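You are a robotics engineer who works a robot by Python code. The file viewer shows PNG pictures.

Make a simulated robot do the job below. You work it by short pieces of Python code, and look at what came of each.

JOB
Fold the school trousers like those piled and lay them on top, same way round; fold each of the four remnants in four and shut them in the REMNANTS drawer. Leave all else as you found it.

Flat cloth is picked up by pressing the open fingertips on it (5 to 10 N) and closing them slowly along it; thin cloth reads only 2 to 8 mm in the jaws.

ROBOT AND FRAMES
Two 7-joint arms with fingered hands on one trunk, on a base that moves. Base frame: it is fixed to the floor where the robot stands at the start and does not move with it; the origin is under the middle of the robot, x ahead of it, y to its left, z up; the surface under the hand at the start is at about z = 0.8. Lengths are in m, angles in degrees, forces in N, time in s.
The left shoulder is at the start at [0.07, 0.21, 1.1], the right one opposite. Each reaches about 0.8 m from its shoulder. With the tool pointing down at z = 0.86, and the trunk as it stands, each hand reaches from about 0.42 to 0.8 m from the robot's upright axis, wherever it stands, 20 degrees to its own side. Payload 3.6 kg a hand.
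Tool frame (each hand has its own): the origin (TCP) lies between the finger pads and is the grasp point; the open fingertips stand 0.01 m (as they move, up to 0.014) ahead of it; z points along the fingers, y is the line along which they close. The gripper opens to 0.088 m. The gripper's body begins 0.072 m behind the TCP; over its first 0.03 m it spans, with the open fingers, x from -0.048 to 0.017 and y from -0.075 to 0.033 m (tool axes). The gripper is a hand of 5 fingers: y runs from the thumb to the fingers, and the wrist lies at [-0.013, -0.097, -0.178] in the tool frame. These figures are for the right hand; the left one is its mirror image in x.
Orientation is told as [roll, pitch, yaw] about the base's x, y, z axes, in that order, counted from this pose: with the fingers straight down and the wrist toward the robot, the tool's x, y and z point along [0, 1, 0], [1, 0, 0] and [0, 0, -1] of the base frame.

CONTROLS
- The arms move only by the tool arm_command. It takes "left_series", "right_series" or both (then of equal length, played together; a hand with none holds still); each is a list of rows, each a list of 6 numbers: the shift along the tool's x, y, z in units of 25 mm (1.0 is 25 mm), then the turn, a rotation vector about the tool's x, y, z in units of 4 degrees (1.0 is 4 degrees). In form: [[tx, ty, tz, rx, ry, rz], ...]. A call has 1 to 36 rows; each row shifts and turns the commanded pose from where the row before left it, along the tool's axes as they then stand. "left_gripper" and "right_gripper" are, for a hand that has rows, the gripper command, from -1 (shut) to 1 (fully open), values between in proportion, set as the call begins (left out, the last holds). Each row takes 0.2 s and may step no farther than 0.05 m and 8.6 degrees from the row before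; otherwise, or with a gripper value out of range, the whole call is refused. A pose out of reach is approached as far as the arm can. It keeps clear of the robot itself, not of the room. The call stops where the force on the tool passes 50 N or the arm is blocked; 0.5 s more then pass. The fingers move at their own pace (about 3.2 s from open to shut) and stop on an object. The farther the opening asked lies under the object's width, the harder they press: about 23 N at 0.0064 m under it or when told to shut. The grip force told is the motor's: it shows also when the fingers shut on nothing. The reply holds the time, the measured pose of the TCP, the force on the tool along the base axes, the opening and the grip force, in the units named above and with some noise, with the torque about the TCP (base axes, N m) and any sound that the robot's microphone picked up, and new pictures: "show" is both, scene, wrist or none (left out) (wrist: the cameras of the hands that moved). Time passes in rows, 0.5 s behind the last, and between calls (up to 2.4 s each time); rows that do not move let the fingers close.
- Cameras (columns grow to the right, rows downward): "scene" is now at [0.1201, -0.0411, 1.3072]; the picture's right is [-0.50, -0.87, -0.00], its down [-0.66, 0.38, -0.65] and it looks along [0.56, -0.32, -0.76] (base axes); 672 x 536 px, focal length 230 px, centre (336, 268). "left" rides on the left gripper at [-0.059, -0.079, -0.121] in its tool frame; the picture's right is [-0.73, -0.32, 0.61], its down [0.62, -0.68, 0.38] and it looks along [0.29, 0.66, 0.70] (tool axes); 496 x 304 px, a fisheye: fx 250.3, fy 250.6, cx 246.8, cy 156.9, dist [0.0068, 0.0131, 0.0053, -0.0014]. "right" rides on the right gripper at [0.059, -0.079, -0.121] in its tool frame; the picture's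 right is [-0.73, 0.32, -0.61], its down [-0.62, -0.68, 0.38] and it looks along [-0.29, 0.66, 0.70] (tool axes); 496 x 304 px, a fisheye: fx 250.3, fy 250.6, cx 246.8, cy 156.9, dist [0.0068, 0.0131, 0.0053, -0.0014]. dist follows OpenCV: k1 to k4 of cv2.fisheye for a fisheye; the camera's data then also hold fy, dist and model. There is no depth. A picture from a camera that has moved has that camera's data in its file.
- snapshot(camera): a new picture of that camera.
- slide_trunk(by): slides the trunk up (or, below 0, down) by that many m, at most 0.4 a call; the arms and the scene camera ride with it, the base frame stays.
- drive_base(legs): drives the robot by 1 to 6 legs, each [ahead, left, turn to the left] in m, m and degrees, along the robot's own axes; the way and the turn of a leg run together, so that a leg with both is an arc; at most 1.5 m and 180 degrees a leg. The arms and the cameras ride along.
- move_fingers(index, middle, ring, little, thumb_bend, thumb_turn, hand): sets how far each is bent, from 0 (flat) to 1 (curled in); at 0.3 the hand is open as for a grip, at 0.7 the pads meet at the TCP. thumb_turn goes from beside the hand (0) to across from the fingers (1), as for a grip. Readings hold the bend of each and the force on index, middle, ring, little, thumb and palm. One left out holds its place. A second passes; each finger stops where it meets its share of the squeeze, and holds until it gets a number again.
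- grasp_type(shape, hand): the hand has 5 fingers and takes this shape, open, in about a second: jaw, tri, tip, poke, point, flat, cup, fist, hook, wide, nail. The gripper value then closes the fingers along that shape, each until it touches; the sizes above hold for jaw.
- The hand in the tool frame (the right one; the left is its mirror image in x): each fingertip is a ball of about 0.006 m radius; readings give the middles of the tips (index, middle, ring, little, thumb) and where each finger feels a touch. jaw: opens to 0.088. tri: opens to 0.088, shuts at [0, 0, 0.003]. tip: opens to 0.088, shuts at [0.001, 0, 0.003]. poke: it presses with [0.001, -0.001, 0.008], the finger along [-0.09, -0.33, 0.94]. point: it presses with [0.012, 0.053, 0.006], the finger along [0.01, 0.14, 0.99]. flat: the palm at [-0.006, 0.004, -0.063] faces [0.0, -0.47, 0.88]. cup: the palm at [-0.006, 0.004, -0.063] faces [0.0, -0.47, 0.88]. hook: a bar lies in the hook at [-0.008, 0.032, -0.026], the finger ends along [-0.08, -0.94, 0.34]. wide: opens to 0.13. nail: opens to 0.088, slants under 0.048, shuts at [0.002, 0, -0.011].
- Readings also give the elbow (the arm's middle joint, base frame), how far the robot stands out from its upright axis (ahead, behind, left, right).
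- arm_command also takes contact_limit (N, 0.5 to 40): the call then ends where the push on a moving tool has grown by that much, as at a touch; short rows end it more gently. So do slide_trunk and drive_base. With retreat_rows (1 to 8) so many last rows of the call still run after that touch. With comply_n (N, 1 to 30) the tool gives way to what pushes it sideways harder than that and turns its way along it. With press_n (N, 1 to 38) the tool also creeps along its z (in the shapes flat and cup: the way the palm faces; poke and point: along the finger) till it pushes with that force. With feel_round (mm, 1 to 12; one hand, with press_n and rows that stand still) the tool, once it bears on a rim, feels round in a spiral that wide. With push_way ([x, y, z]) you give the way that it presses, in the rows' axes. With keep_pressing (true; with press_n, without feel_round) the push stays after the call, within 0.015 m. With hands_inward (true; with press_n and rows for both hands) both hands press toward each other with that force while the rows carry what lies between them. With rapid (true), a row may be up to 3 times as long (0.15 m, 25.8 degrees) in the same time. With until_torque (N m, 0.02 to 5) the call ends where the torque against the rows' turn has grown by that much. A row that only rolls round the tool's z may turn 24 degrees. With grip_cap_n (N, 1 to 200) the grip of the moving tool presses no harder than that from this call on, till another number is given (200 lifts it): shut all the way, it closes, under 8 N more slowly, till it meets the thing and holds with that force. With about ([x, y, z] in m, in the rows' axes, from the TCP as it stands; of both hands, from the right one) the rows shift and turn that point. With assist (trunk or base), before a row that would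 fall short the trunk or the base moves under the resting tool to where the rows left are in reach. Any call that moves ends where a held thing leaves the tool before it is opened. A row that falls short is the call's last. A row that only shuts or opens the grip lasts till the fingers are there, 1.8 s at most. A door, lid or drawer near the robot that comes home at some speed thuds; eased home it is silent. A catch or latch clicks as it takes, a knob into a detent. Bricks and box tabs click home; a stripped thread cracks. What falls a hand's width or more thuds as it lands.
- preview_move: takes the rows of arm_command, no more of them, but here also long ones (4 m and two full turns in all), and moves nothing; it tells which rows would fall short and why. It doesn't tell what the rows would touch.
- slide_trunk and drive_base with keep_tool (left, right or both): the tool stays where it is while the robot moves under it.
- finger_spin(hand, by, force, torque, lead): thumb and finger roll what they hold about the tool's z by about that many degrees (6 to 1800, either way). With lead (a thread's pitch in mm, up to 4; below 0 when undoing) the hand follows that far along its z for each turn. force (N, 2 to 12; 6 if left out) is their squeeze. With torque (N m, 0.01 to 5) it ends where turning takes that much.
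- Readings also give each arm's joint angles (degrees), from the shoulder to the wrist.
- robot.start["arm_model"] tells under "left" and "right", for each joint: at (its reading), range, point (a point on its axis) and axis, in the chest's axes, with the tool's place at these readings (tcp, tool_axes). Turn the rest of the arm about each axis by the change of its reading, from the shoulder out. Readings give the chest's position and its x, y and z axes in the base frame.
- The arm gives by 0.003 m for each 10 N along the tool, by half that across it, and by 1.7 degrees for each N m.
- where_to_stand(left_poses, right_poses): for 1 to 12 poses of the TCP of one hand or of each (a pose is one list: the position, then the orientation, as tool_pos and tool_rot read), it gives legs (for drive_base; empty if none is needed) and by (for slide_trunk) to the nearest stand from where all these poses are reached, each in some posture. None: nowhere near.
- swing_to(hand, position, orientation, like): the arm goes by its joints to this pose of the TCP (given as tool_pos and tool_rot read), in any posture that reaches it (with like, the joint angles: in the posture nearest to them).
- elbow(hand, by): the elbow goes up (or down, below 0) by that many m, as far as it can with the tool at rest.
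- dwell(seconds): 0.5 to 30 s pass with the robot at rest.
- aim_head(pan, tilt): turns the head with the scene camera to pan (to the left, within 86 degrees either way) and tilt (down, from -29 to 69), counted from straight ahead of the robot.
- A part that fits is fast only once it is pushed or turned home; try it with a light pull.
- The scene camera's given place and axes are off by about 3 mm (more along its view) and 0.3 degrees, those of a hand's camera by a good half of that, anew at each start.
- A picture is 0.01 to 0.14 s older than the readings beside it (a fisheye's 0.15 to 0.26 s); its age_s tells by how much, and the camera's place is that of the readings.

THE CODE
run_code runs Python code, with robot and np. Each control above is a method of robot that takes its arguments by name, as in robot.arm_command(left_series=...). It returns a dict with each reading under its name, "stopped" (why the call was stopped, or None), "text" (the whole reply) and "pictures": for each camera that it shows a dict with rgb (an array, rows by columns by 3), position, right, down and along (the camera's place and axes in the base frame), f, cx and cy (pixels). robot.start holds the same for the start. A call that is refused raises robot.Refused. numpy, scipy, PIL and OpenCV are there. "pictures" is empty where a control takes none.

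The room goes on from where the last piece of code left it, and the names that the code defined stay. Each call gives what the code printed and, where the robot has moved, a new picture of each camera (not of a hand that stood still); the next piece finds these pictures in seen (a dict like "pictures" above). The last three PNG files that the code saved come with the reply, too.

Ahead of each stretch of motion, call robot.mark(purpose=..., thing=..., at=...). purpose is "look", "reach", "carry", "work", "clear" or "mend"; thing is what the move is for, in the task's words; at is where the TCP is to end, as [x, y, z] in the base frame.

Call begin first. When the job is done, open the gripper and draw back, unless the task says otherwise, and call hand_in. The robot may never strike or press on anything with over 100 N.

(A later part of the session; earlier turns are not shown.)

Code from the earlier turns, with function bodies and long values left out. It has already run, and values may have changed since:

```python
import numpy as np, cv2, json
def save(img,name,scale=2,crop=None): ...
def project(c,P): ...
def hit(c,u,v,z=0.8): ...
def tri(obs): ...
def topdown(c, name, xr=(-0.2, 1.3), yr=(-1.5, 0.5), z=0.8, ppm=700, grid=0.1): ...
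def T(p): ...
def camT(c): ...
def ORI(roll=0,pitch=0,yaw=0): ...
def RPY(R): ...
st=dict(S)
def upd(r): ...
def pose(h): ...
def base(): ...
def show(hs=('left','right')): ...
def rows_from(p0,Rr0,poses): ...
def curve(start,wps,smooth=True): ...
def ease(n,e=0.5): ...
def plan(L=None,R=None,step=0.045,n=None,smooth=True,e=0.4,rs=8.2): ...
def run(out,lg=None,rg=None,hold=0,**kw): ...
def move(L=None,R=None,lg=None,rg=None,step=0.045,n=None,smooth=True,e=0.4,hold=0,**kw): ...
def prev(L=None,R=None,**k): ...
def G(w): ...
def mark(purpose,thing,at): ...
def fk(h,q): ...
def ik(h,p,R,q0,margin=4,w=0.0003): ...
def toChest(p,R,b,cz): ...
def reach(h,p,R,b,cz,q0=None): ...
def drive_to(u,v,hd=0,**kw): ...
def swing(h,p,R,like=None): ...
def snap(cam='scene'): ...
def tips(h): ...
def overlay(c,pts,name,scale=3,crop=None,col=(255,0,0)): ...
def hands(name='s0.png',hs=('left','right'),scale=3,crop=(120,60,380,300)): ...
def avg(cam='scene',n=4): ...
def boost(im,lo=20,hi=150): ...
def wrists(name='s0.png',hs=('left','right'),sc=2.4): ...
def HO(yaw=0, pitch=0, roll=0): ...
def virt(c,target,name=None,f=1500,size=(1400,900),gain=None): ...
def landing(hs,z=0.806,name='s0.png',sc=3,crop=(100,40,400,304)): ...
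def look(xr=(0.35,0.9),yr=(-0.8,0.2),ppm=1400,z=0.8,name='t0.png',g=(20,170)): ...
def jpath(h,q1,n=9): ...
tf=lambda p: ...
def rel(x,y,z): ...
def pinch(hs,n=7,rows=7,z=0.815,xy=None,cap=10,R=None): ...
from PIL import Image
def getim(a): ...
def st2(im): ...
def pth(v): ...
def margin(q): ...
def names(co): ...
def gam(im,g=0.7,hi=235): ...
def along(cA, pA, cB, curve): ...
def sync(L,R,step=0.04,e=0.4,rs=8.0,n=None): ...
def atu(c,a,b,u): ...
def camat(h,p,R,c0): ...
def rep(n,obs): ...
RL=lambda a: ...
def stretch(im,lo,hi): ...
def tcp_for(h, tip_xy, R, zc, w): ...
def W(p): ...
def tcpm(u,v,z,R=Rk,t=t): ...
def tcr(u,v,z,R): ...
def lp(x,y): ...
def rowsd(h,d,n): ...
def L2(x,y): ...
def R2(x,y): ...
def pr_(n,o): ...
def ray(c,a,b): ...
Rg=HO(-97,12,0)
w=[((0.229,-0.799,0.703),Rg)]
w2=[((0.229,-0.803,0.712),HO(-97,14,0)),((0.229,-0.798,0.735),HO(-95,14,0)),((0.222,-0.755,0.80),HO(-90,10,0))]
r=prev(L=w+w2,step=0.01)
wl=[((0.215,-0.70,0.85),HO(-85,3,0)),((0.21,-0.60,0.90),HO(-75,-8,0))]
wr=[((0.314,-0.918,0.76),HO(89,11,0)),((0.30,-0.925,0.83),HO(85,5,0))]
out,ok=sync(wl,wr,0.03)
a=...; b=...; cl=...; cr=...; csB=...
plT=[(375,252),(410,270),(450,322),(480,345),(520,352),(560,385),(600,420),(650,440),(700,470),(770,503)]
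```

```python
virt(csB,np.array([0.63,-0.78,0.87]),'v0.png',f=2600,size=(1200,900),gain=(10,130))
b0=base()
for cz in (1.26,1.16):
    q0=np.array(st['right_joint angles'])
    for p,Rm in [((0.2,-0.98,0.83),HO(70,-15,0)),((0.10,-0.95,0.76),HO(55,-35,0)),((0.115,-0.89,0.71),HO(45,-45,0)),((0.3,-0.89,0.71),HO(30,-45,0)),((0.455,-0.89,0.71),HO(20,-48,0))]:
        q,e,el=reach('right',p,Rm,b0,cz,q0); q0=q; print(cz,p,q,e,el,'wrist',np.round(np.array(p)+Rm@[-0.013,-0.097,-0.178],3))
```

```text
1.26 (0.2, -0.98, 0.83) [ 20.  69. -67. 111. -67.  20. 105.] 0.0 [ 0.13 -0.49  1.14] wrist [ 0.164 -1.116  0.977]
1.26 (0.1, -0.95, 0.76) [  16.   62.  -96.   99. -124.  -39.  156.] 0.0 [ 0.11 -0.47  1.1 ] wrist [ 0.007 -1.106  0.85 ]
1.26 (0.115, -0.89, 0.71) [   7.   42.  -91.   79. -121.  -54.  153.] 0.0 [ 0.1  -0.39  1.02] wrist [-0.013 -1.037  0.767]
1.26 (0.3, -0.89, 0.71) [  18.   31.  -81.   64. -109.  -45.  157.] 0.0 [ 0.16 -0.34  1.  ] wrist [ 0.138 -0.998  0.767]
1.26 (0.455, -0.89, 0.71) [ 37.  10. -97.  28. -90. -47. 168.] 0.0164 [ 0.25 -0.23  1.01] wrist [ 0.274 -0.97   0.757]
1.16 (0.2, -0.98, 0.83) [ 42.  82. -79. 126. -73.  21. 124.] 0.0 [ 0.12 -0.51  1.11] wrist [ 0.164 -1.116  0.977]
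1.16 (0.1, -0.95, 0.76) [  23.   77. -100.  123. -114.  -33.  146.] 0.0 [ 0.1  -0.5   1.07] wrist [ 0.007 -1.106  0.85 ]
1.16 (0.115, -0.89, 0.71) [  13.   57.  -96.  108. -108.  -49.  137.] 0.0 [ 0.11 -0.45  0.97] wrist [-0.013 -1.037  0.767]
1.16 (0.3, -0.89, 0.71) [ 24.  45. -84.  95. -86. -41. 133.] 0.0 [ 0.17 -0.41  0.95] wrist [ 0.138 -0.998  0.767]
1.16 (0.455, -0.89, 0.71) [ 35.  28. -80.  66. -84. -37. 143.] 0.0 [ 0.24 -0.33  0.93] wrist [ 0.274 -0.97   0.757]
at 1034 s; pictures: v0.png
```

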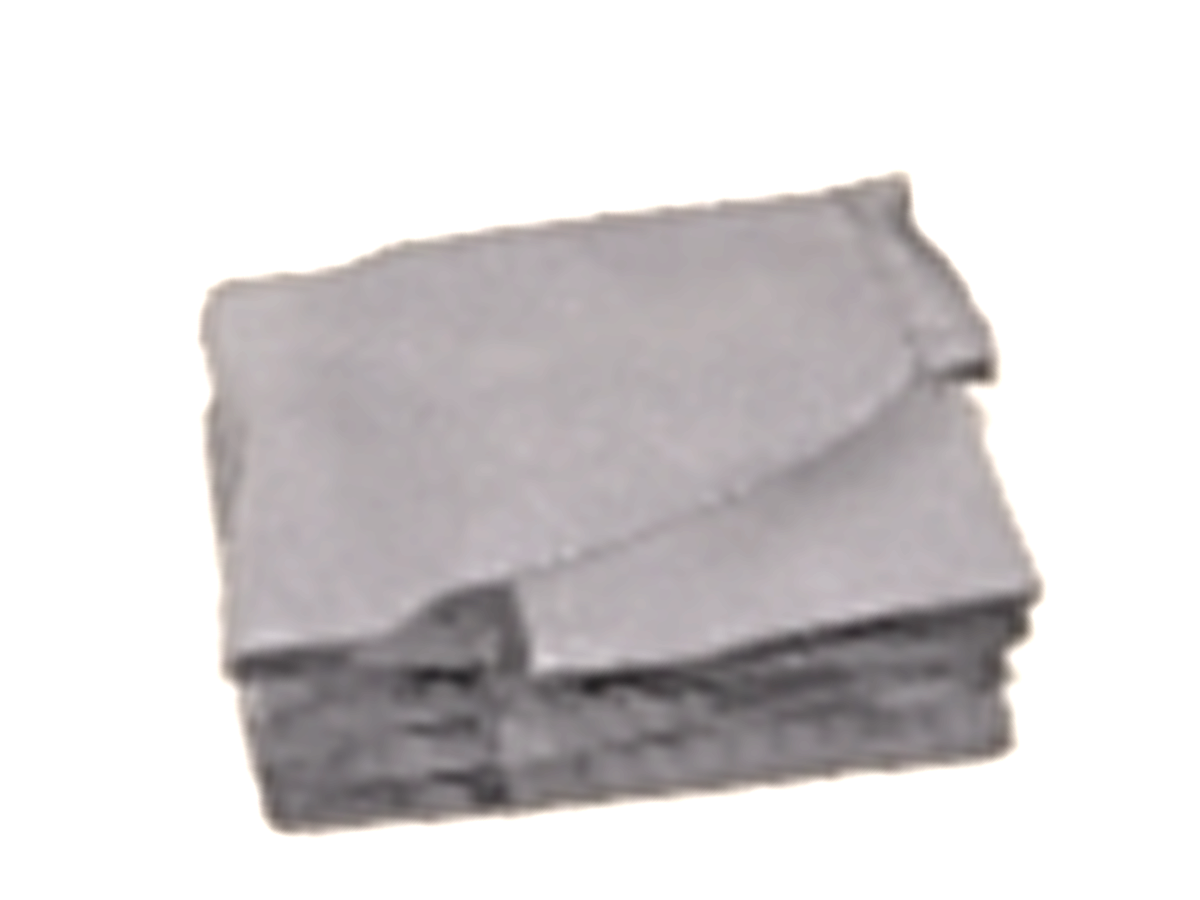

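```python
for cz,b0 in ((1.16,base()),(1.26,base()),(1.2,base())):
    q0=np.array(st['right_joint angles'])
    dz=cz-1.263
    for p,Rm in [((0.2,-0.99,0.85+dz),HO(68,-20,0)),((0.095,-0.97,0.82+dz),HO(48,-45,0)),((0.11,-0.90,0.70),HO(40,-55,0)),((0.3,-0.90,0.70),HO(25,-58,0)),((0.456,-0.90,0.70),HO(12,-60,0))]:
        q,e,el=reach('right',p,Rm,b0,cz,q0); q0=q; print(cz,np.round(p,3),q,e,el,'wrist',np.round(np.array(p)+Rm@[-0.013,-0.097,-0.178],3))
print('column front',np.round(hit(cl,470,100,0.25),3) if False else '')
wr=[((0.2,-0.99,0.85),HO(68,-20,0)),((0.095,-0.97,0.82),HO(48,-45,0))]
wl=[((0.19,-0.55,0.93),HO(-62,-15,0)),((0.17,-0.51,0.96),HO(-50,-20,0))]
out,ok=sync(wl,wr,0.035)
```

```text
1.16 [ 0.2   -0.99   0.747] [  6.  71. -51. 111. -54.  22.  92.] 0.0 [ 0.1  -0.49  1.04] wrist [ 0.155 -1.136  0.881]
1.16 [ 0.095 -0.97   0.717] [-47.  38.  -8. 106. -24.  39.  36.] 0.0 [-0.09 -0.39  0.97] wrist [-0.025 -1.123  0.774]
1.16 [ 0.11 -0.9   0.7 ] [-41.  21. -14.  97. -23.  44.  24.] 0.0 [-0.1  -0.31  0.92] wrist [-0.036 -1.039  0.723]
1.16 [ 0.3 -0.9  0.7] [-15.   9. -11.  82. -21.  33.  24.] 0.0 [ 0.01 -0.25  0.86] wrist [ 0.122 -0.997  0.712]
1.16 [ 0.456 -0.9    0.7  ] [ 12.  -5.  -1.  50. -17.  36.  11.] 0.0 [ 0.16 -0.18  0.87] wrist [ 0.26  -0.955  0.705]
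1.26 [ 0.2   -0.99   0.847] [  6.  71. -51. 111. -54.  22.  92.] 0.0 [ 0.1  -0.49  1.14] wrist [ 0.155 -1.136  0.981]
1.26 [ 0.095 -0.97   0.817] [-47.  38.  -8. 106. -24.  39.  36.] 0.0 [-0.09 -0.39  1.07] wrist [-0.025 -1.123  0.874]
1.26 [ 0.11 -0.9   0.7 ] [-26.  13. -14.  63. -24.  62.  18.] 0.0 [-0.04 -0.27  0.98] wrist [-0.036 -1.039  0.723]
1.26 [ 0.3 -0.9  0.7] [  0.   2.  -8.  40. -19.  58.  15.] 0.0 [ 0.1  -0.22  0.95] wrist [ 0.122 -0.997  0.712]
1.26 [ 0.456 -0.9    0.7  ] [27. -4. -4. 11. -7. 52.  2.] 0.0381 [ 0.23 -0.18  1.  ] wrist [ 0.26  -0.955  0.705]
1.2 [ 0.2   -0.99   0.787] [  6.  71. -51. 111. -54.  22.  92.] 0.0 [ 0.1  -0.49  1.08] wrist [ 0.155 -1.136  0.921]
1.2 [ 0.095 -0.97   0.757] [-47.  38.  -8. 106. -24.  39.  36.] 0.0 [-0.09 -0.39  1.01] wrist [-0.025 -1.123  0.814]
1.2 [ 0.11 -0.9   0.7 ] [-35.  19. -15.  85. -22.  50.  21.] 0.0 [-0.08 -0.3   0.94] wrist [-0.036 -1.039  0.723]
1.2 [ 0.3 -0.9  0.7] [-11.   7. -11.  69. -19.  41.  20.] 0.0 [ 0.04 -0.24  0.9 ] wrist [ 0.122 -0.997  0.712]
1.2 [ 0.456 -0.9    0.7  ] [ 25.  -4.  -1.  19. -11.  53.   5.] 0.0 [ 0.22 -0.19  0.94] wrist [ 0.26  -0.955  0.705]
column front 
10 rows; dist [0.365 0.388 0.412 0.434 0.448 0.46  0.471 0.479 0.484 0.487] every row is in reach
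at 1034 s; pictures: scene
```

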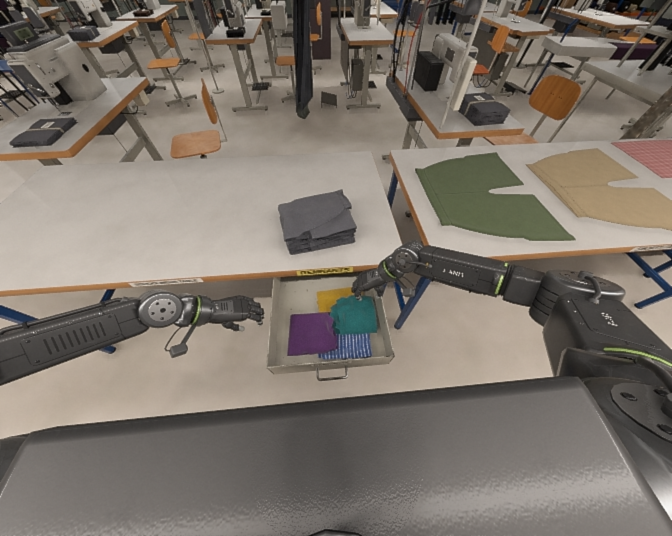

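```python
wr=[((0.195,-0.975,0.85),HO(66,-22,0)),((0.085,-0.935,0.81),HO(43,-52,0))]
wl=[((0.19,-0.55,0.93),HO(-62,-15,0)),((0.17,-0.51,0.97),HO(-50,-20,0))]
out,ok=sync(wl,wr,0.035)
if ok:
    mark('reach','REMNANTS drawer',(0.13,-0.905,0.70))
    run(out,rg=G(0.008))
    upd(robot.slide_trunk(by=-0.11))
    show(); print(np.round(T(st['right_elbow']),2)); print(tips('right'))
    r=prev(R=[((0.13,-0.905,0.70),HO(36,-56,0)),((0.30,-0.905,0.70),HO(22,-58,0)),((0.456,-0.905,0.70),HO(8,-60,0))],step=0.03)
    wrists(hs=('right',),sc=2)
```

```text
11 rows; dist [0.361 0.379 0.398 0.416 0.43  0.44  0.449 0.455 0.459 0.461 0.462] every row is in reach
t 1039.7 stopped None base [-0.142 -0.794  0.249] chest z 1.1525
  left [ 0.1693 -0.5099  0.8594] [ -0.1 -20.2 -49.9] F [-0.5  0.5  0.3] open 0.032 grip 0.1 ff [0.1, 0.0, 0.1, 0.1, 0.0, 0.0] q [66.6, 106.0, -108.8, 132.3, 154.6, -14.1, -99.8]
  right [ 0.085  -0.9344  0.6992] [  0.1 -52.   42.9] F [ 0.5  0.9 -0.5] open 0.0067 grip 0.1 ff [0.1, 0.1, 0.0, 0.0, 0.0, 0.0] q [-45.7, 28.9, -12.2, 100.4, -19.2, 44.3, 24.4]
[-0.25 -1.15  0.94]
[[ 0.08729617 -0.92493282  0.70440659]
 [ 0.09771959 -0.93476431  0.70393316]
 [ 0.10508091 -0.94663839  0.70693269]
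 [ 0.1096948  -0.96163193  0.7151944 ]
 [ 0.08186241 -0.93723246  0.68906178]]
16 rows: every row is in reach
right fingertips at the last pose, as now bent (base frame): [[0.112, -1.005, 0.707], [0.11, -1.019, 0.707], [0.103, -1.032, 0.709], [0.093, -1.043, 0.716], [0.101, -1.007, 0.69]]
at 1040 s; pictures: scene, right, left, s0.png
```

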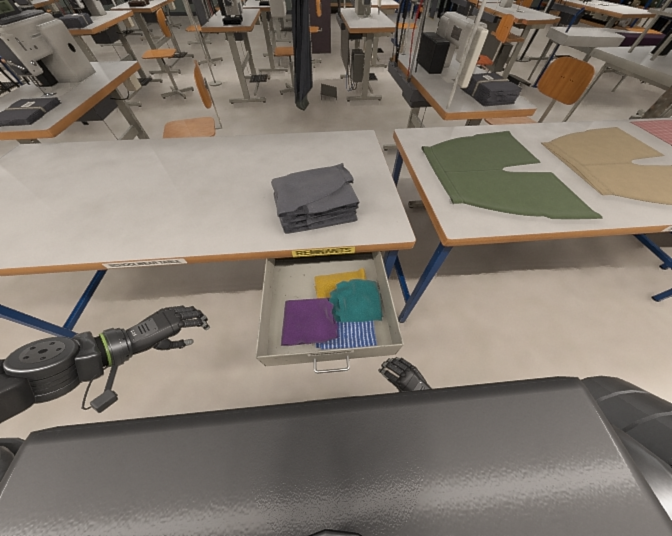

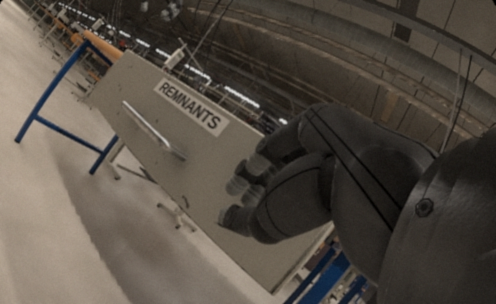

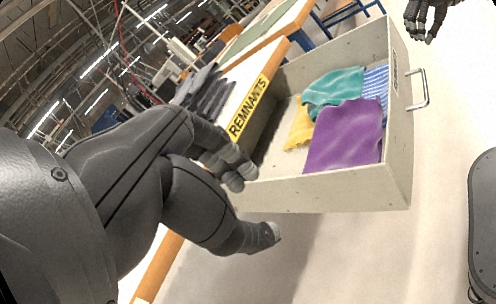

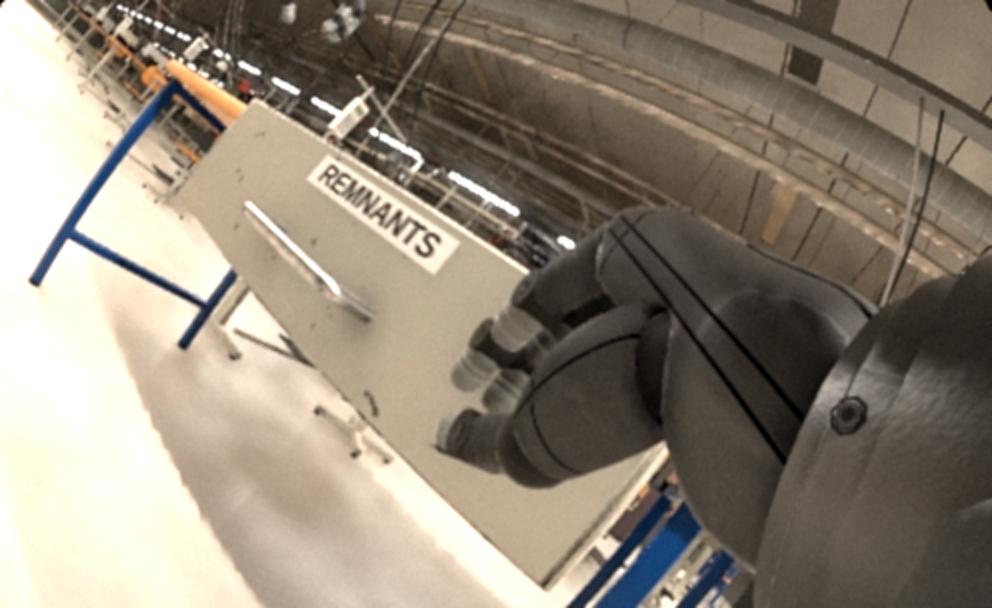

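```python
mark('work','REMNANTS drawer',(0.452,-0.905,0.70))
w=[((0.115,-0.908,0.699),HO(28,-56,0)),((0.26,-0.905,0.698),HO(14,-59,0)),((0.415,-0.905,0.697),HO(6,-61,0))]
r=prev(R=w+[((0.47,-0.905,0.697),HO(6,-61,0))],step=0.02)
if 'every row' in r['text']:
    move(R=w,step=0.02)
    show(['right']); print(st['text'].count('sound'),[ (k,v) for k,v in st.items() if 'sound' in k or 'hear' in k])
    if not st['stopped']:
        r=move(R=[((0.468,-0.905,0.697),HO(6,-61,0))],step=0.004,contact_limit=7)
        show(['right']); print(tips('right')); print([l for l in r['text'].split('\n') if 'sound' in l or 'hear' in l or 'microphone' in l])
    cl=avg('left',4); csB=avg('scene',4)
    virt(cl,np.array([0.45,-0.78,0.72]),'v1.png',f=900,size=(1100,700),gain=(5,200))
    wrists(hs=('right',),sc=2)
```

```text
31 rows: every row is in reach
right fingertips at the last pose, as now bent (base frame): [[0.125, -1.01, 0.704], [0.123, -1.024, 0.704], [0.116, -1.037, 0.706], [0.105, -1.047, 0.712], [0.114, -1.012, 0.686]]
t 1045.8 stopped None base [-0.142 -0.794  0.249] chest z 1.1528
  right [ 0.4152 -0.9052  0.6968] [ -0.2 -61.    5.9] F [-1.1  0.6 -0.5] open 0.0074 grip 0.0 ff [0.0, 2.3, 0.0, 0.0, 0.0, 0.0] q [1.8, -1.7, -10.4, 62.9, 8.3, 33.5, -8.9]
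0 []
STOP stopped in row 12 (right hand): the force on the tool changed by as much as was asked; the commanded pose now lies on the row's line, as far along as the tool got
t 1048.8 stopped stopped in row 12 (right hand): the force on the tool changed by as much as was asked; the commanded pose now lies on the row's line, as far along as the tool got base [-0.142 -0.794  0.249] chest z 1.1528
  right [ 0.4464 -0.9054  0.6973] [ -0.1 -61.3   5.8] F [-3.7  0.1 -0.6] open 0.007 grip 0.0 ff [0.0, 4.6, 0.0, 0.0, 0.0, 0.0] q [8.5, -2.1, -10.3, 54.7, 8.3, 35.3, -8.1]
[[ 0.45358152 -0.89895399  0.70532773]
 [ 0.45427049 -0.91416347  0.70317897]
 [ 0.45375482 -0.92848515  0.706083  ]
 [ 0.44694692 -0.94223219  0.71306595]
 [ 0.44383314 -0.90558179  0.68660952]]
['heard: thud']
at 1049 s; pictures: scene, right, v1.png, s0.png
```

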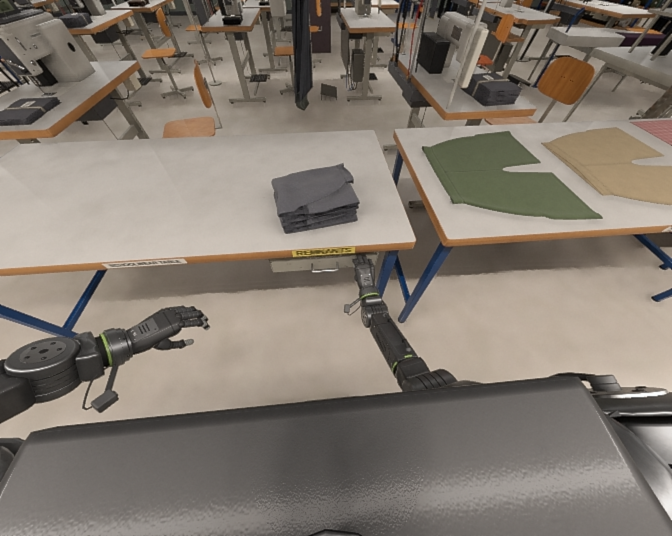

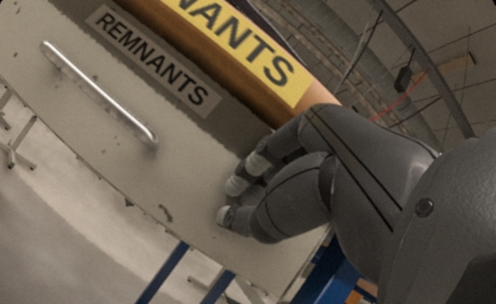

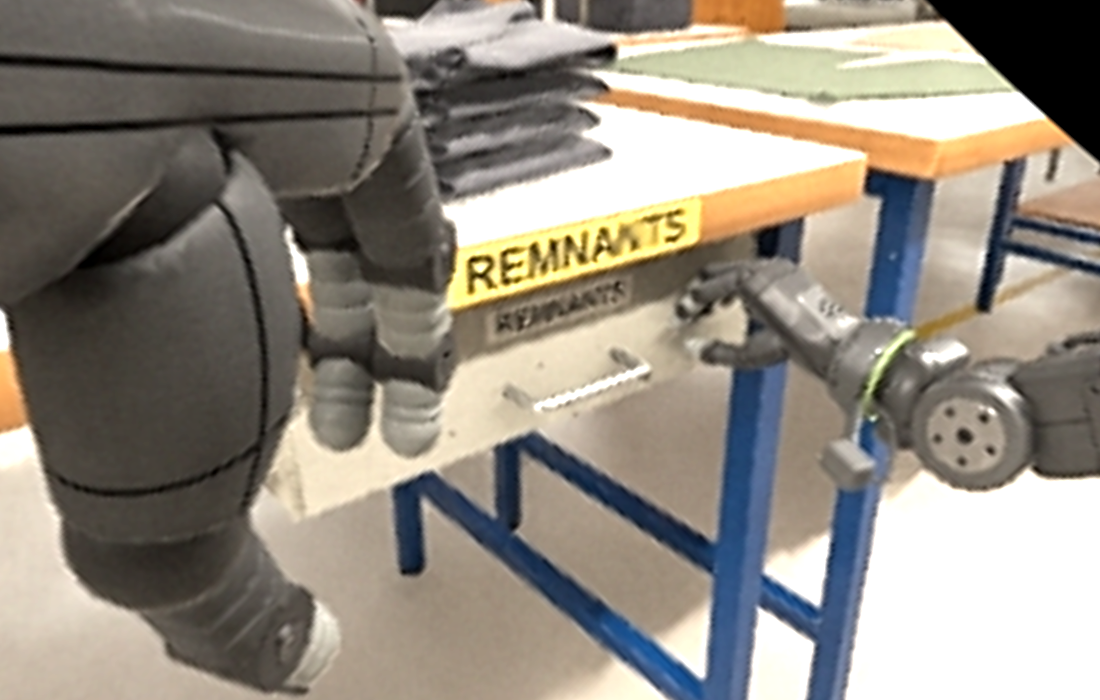

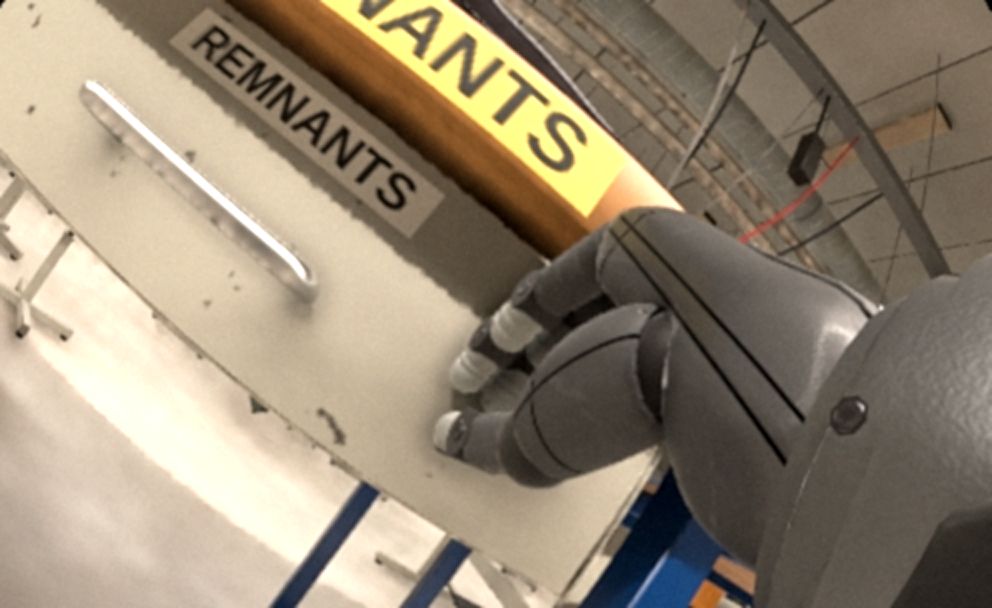

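```python
wr=[((0.38,-0.91,0.70),HO(8,-60,0)),((0.25,-0.97,0.78),HO(18,-50,0))]
pl,Rl=pose('left')
wl=[(pl+[-0.003,0.005,0.005],Rl),(pl+[-0.01,0.015,0.015],Rl)]
out,ok=sync(wl,wr,0.025)
if ok:
    mark('clear','REMNANTS drawer',wr[-1][0])
    r=run(out,lg=1,rg=1,hold=4); show(); print([l for l in r['text'].split('\n') if 'heard' in l])
    csB=avg('scene',8); cl=avg('left',4); cr=avg('right',4)
    Image.fromarray(boost(csB['rgb'],5,190)).resize((1344,1072),Image.BICUBIC).save('v0.png')
    vF=virt(csB,np.array([0.45,-0.8,0.76]),'v1.png',f=1800,size=(1100,800),gain=(5,190))
    vG=virt(cl,np.array([0.6,-0.8,0.5]),'v2.png',f=550,size=(1100,800),gain=(5,220))
```

```text
11 rows; dist [0.503 0.496 0.489 0.484 0.48  0.478 0.478 0.48  0.483 0.488 0.493] every row is in reach
t 1051.8 stopped None base [-0.142 -0.794  0.249] chest z 1.1519
  left [ 0.1594 -0.4952  0.8743] [ -0.1 -20.2 -49.9] F [-0.3  0.1 -0.5] open 0.0817 grip 0.2 ff [0.0, 0.0, 0.0, 0.0, 0.1, 0.1] q [74.2, 111.8, -112.3, 132.9, 144.5, -20.4, -89.9]
  right [ 0.2514 -0.971   0.7805] [  0.6 -49.7  17.9] F [ 0.7  0.6 -1.7] open 0.0826 grip 0.0 ff [0.0, 0.0, 0.0, 0.1, 0.0, 0.0] q [-33.7, 24.4, -8.0, 117.4, 13.2, 7.3, 2.7]
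[]
at 1054 s; pictures: scene, right, left, v0.png, v1.png, v2.png
```

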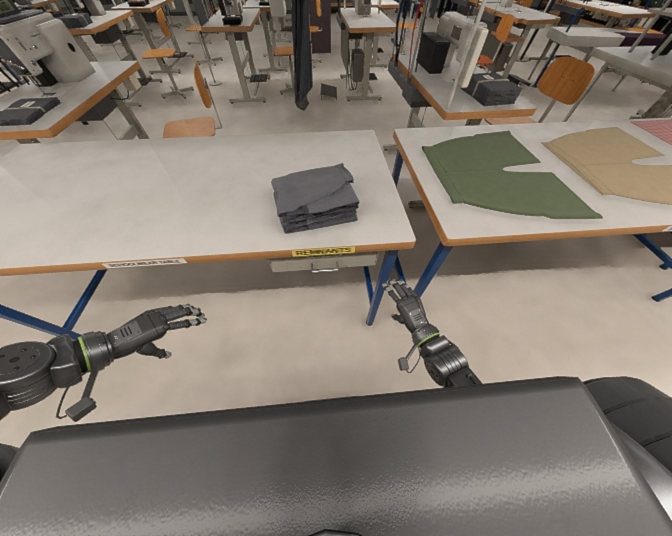

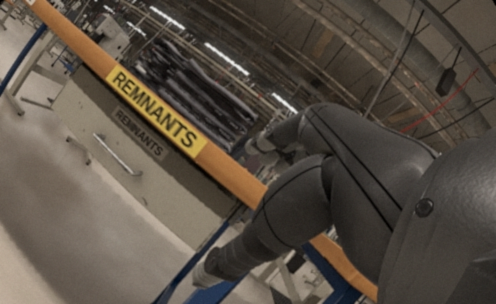

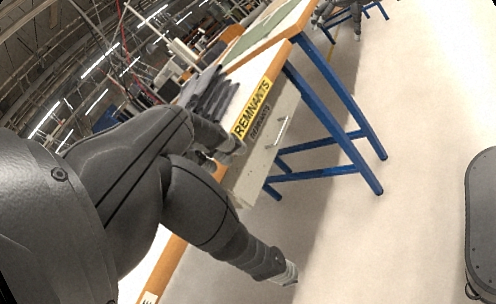

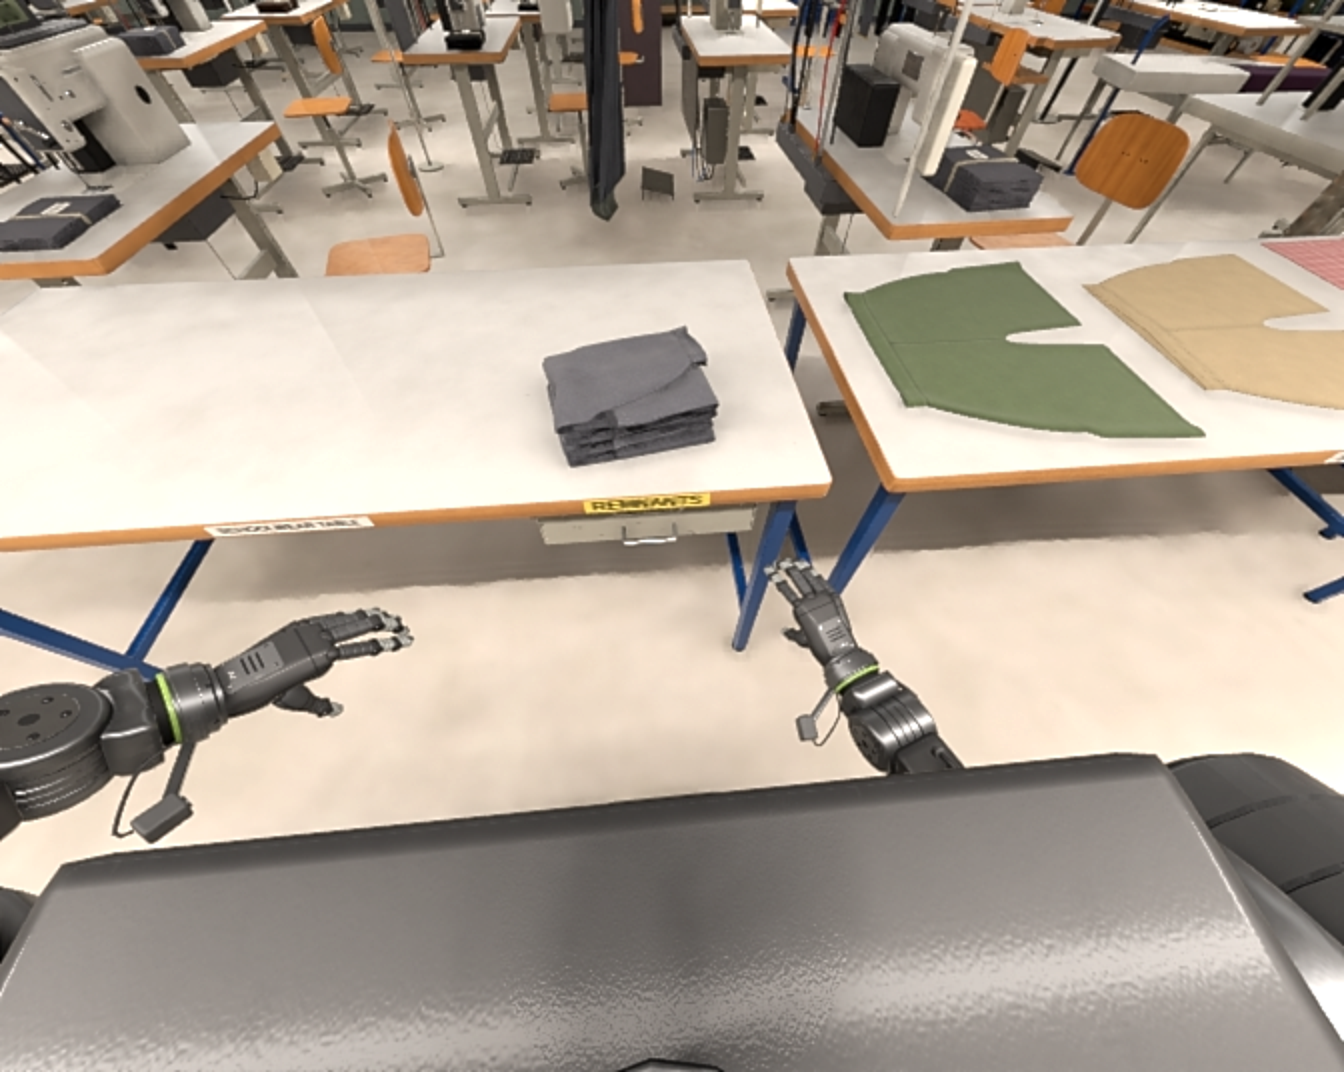

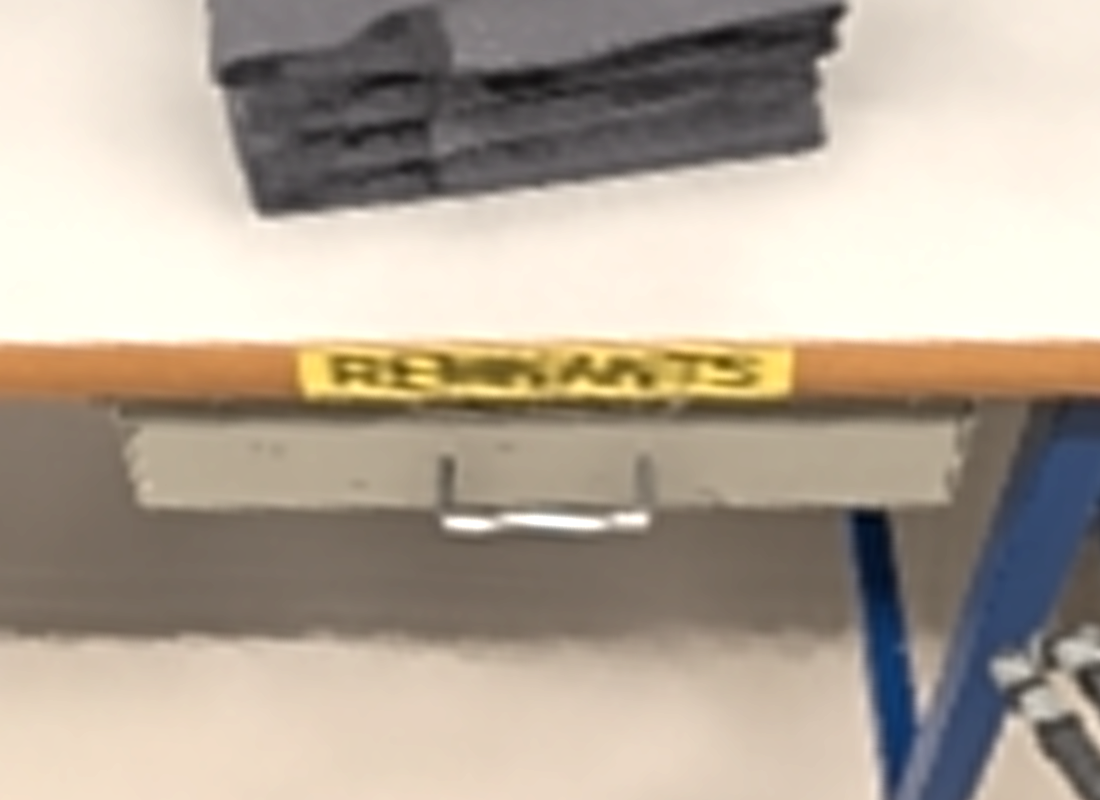

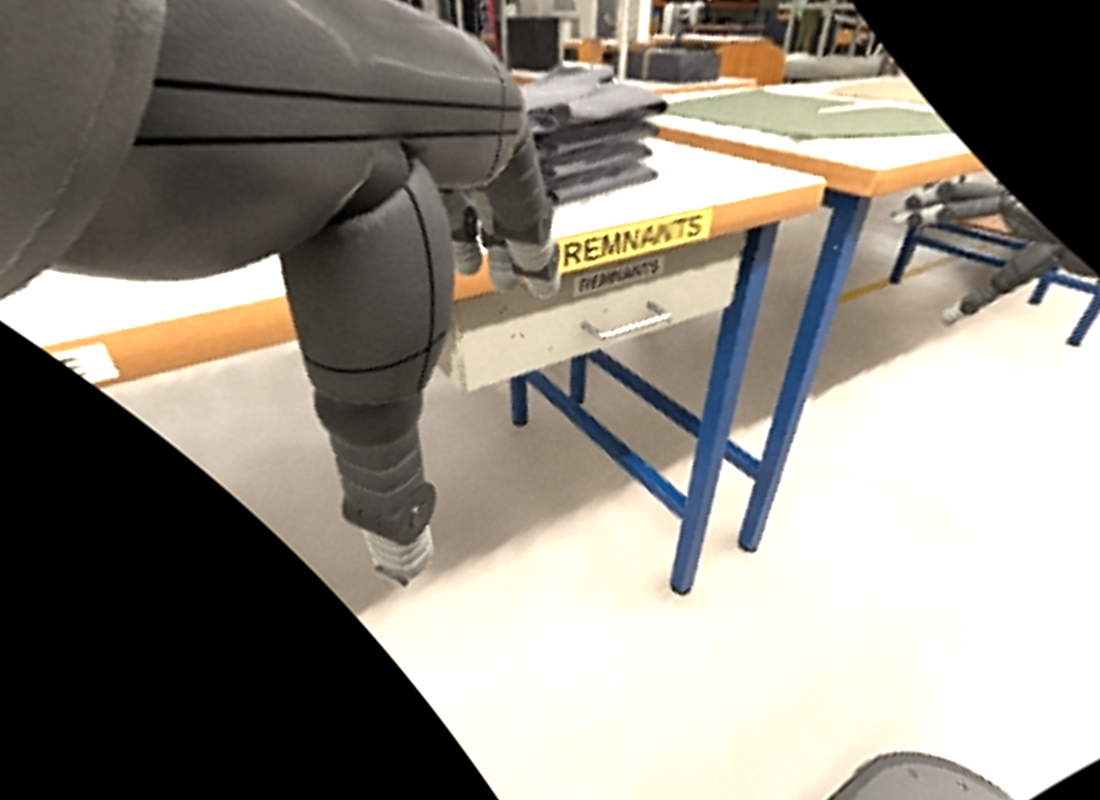

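```python
print('bar ends',tri([(vF,450,523),(vG,603,334)]),tri([(vF,643,519),(vG,668,317)]))
print('head only',hit(vF,545,521,0.695))
```

```text
bar ends (array([ 0.43040103, -0.75597796,  0.69758621]), [array([0.2, 0.3]), array([-0.1, -0.1])]) (array([ 0.43082229, -0.84206906,  0.6955005 ]), [array([2.5, 5.5]), array([-1.9, -1.6])])
head only [ 0.43323435 -0.79771605  0.695     ]
at 1054 s; pictures: none, as the robot has not moved
```

Request:
hand_in()

```text
Handed in.
```

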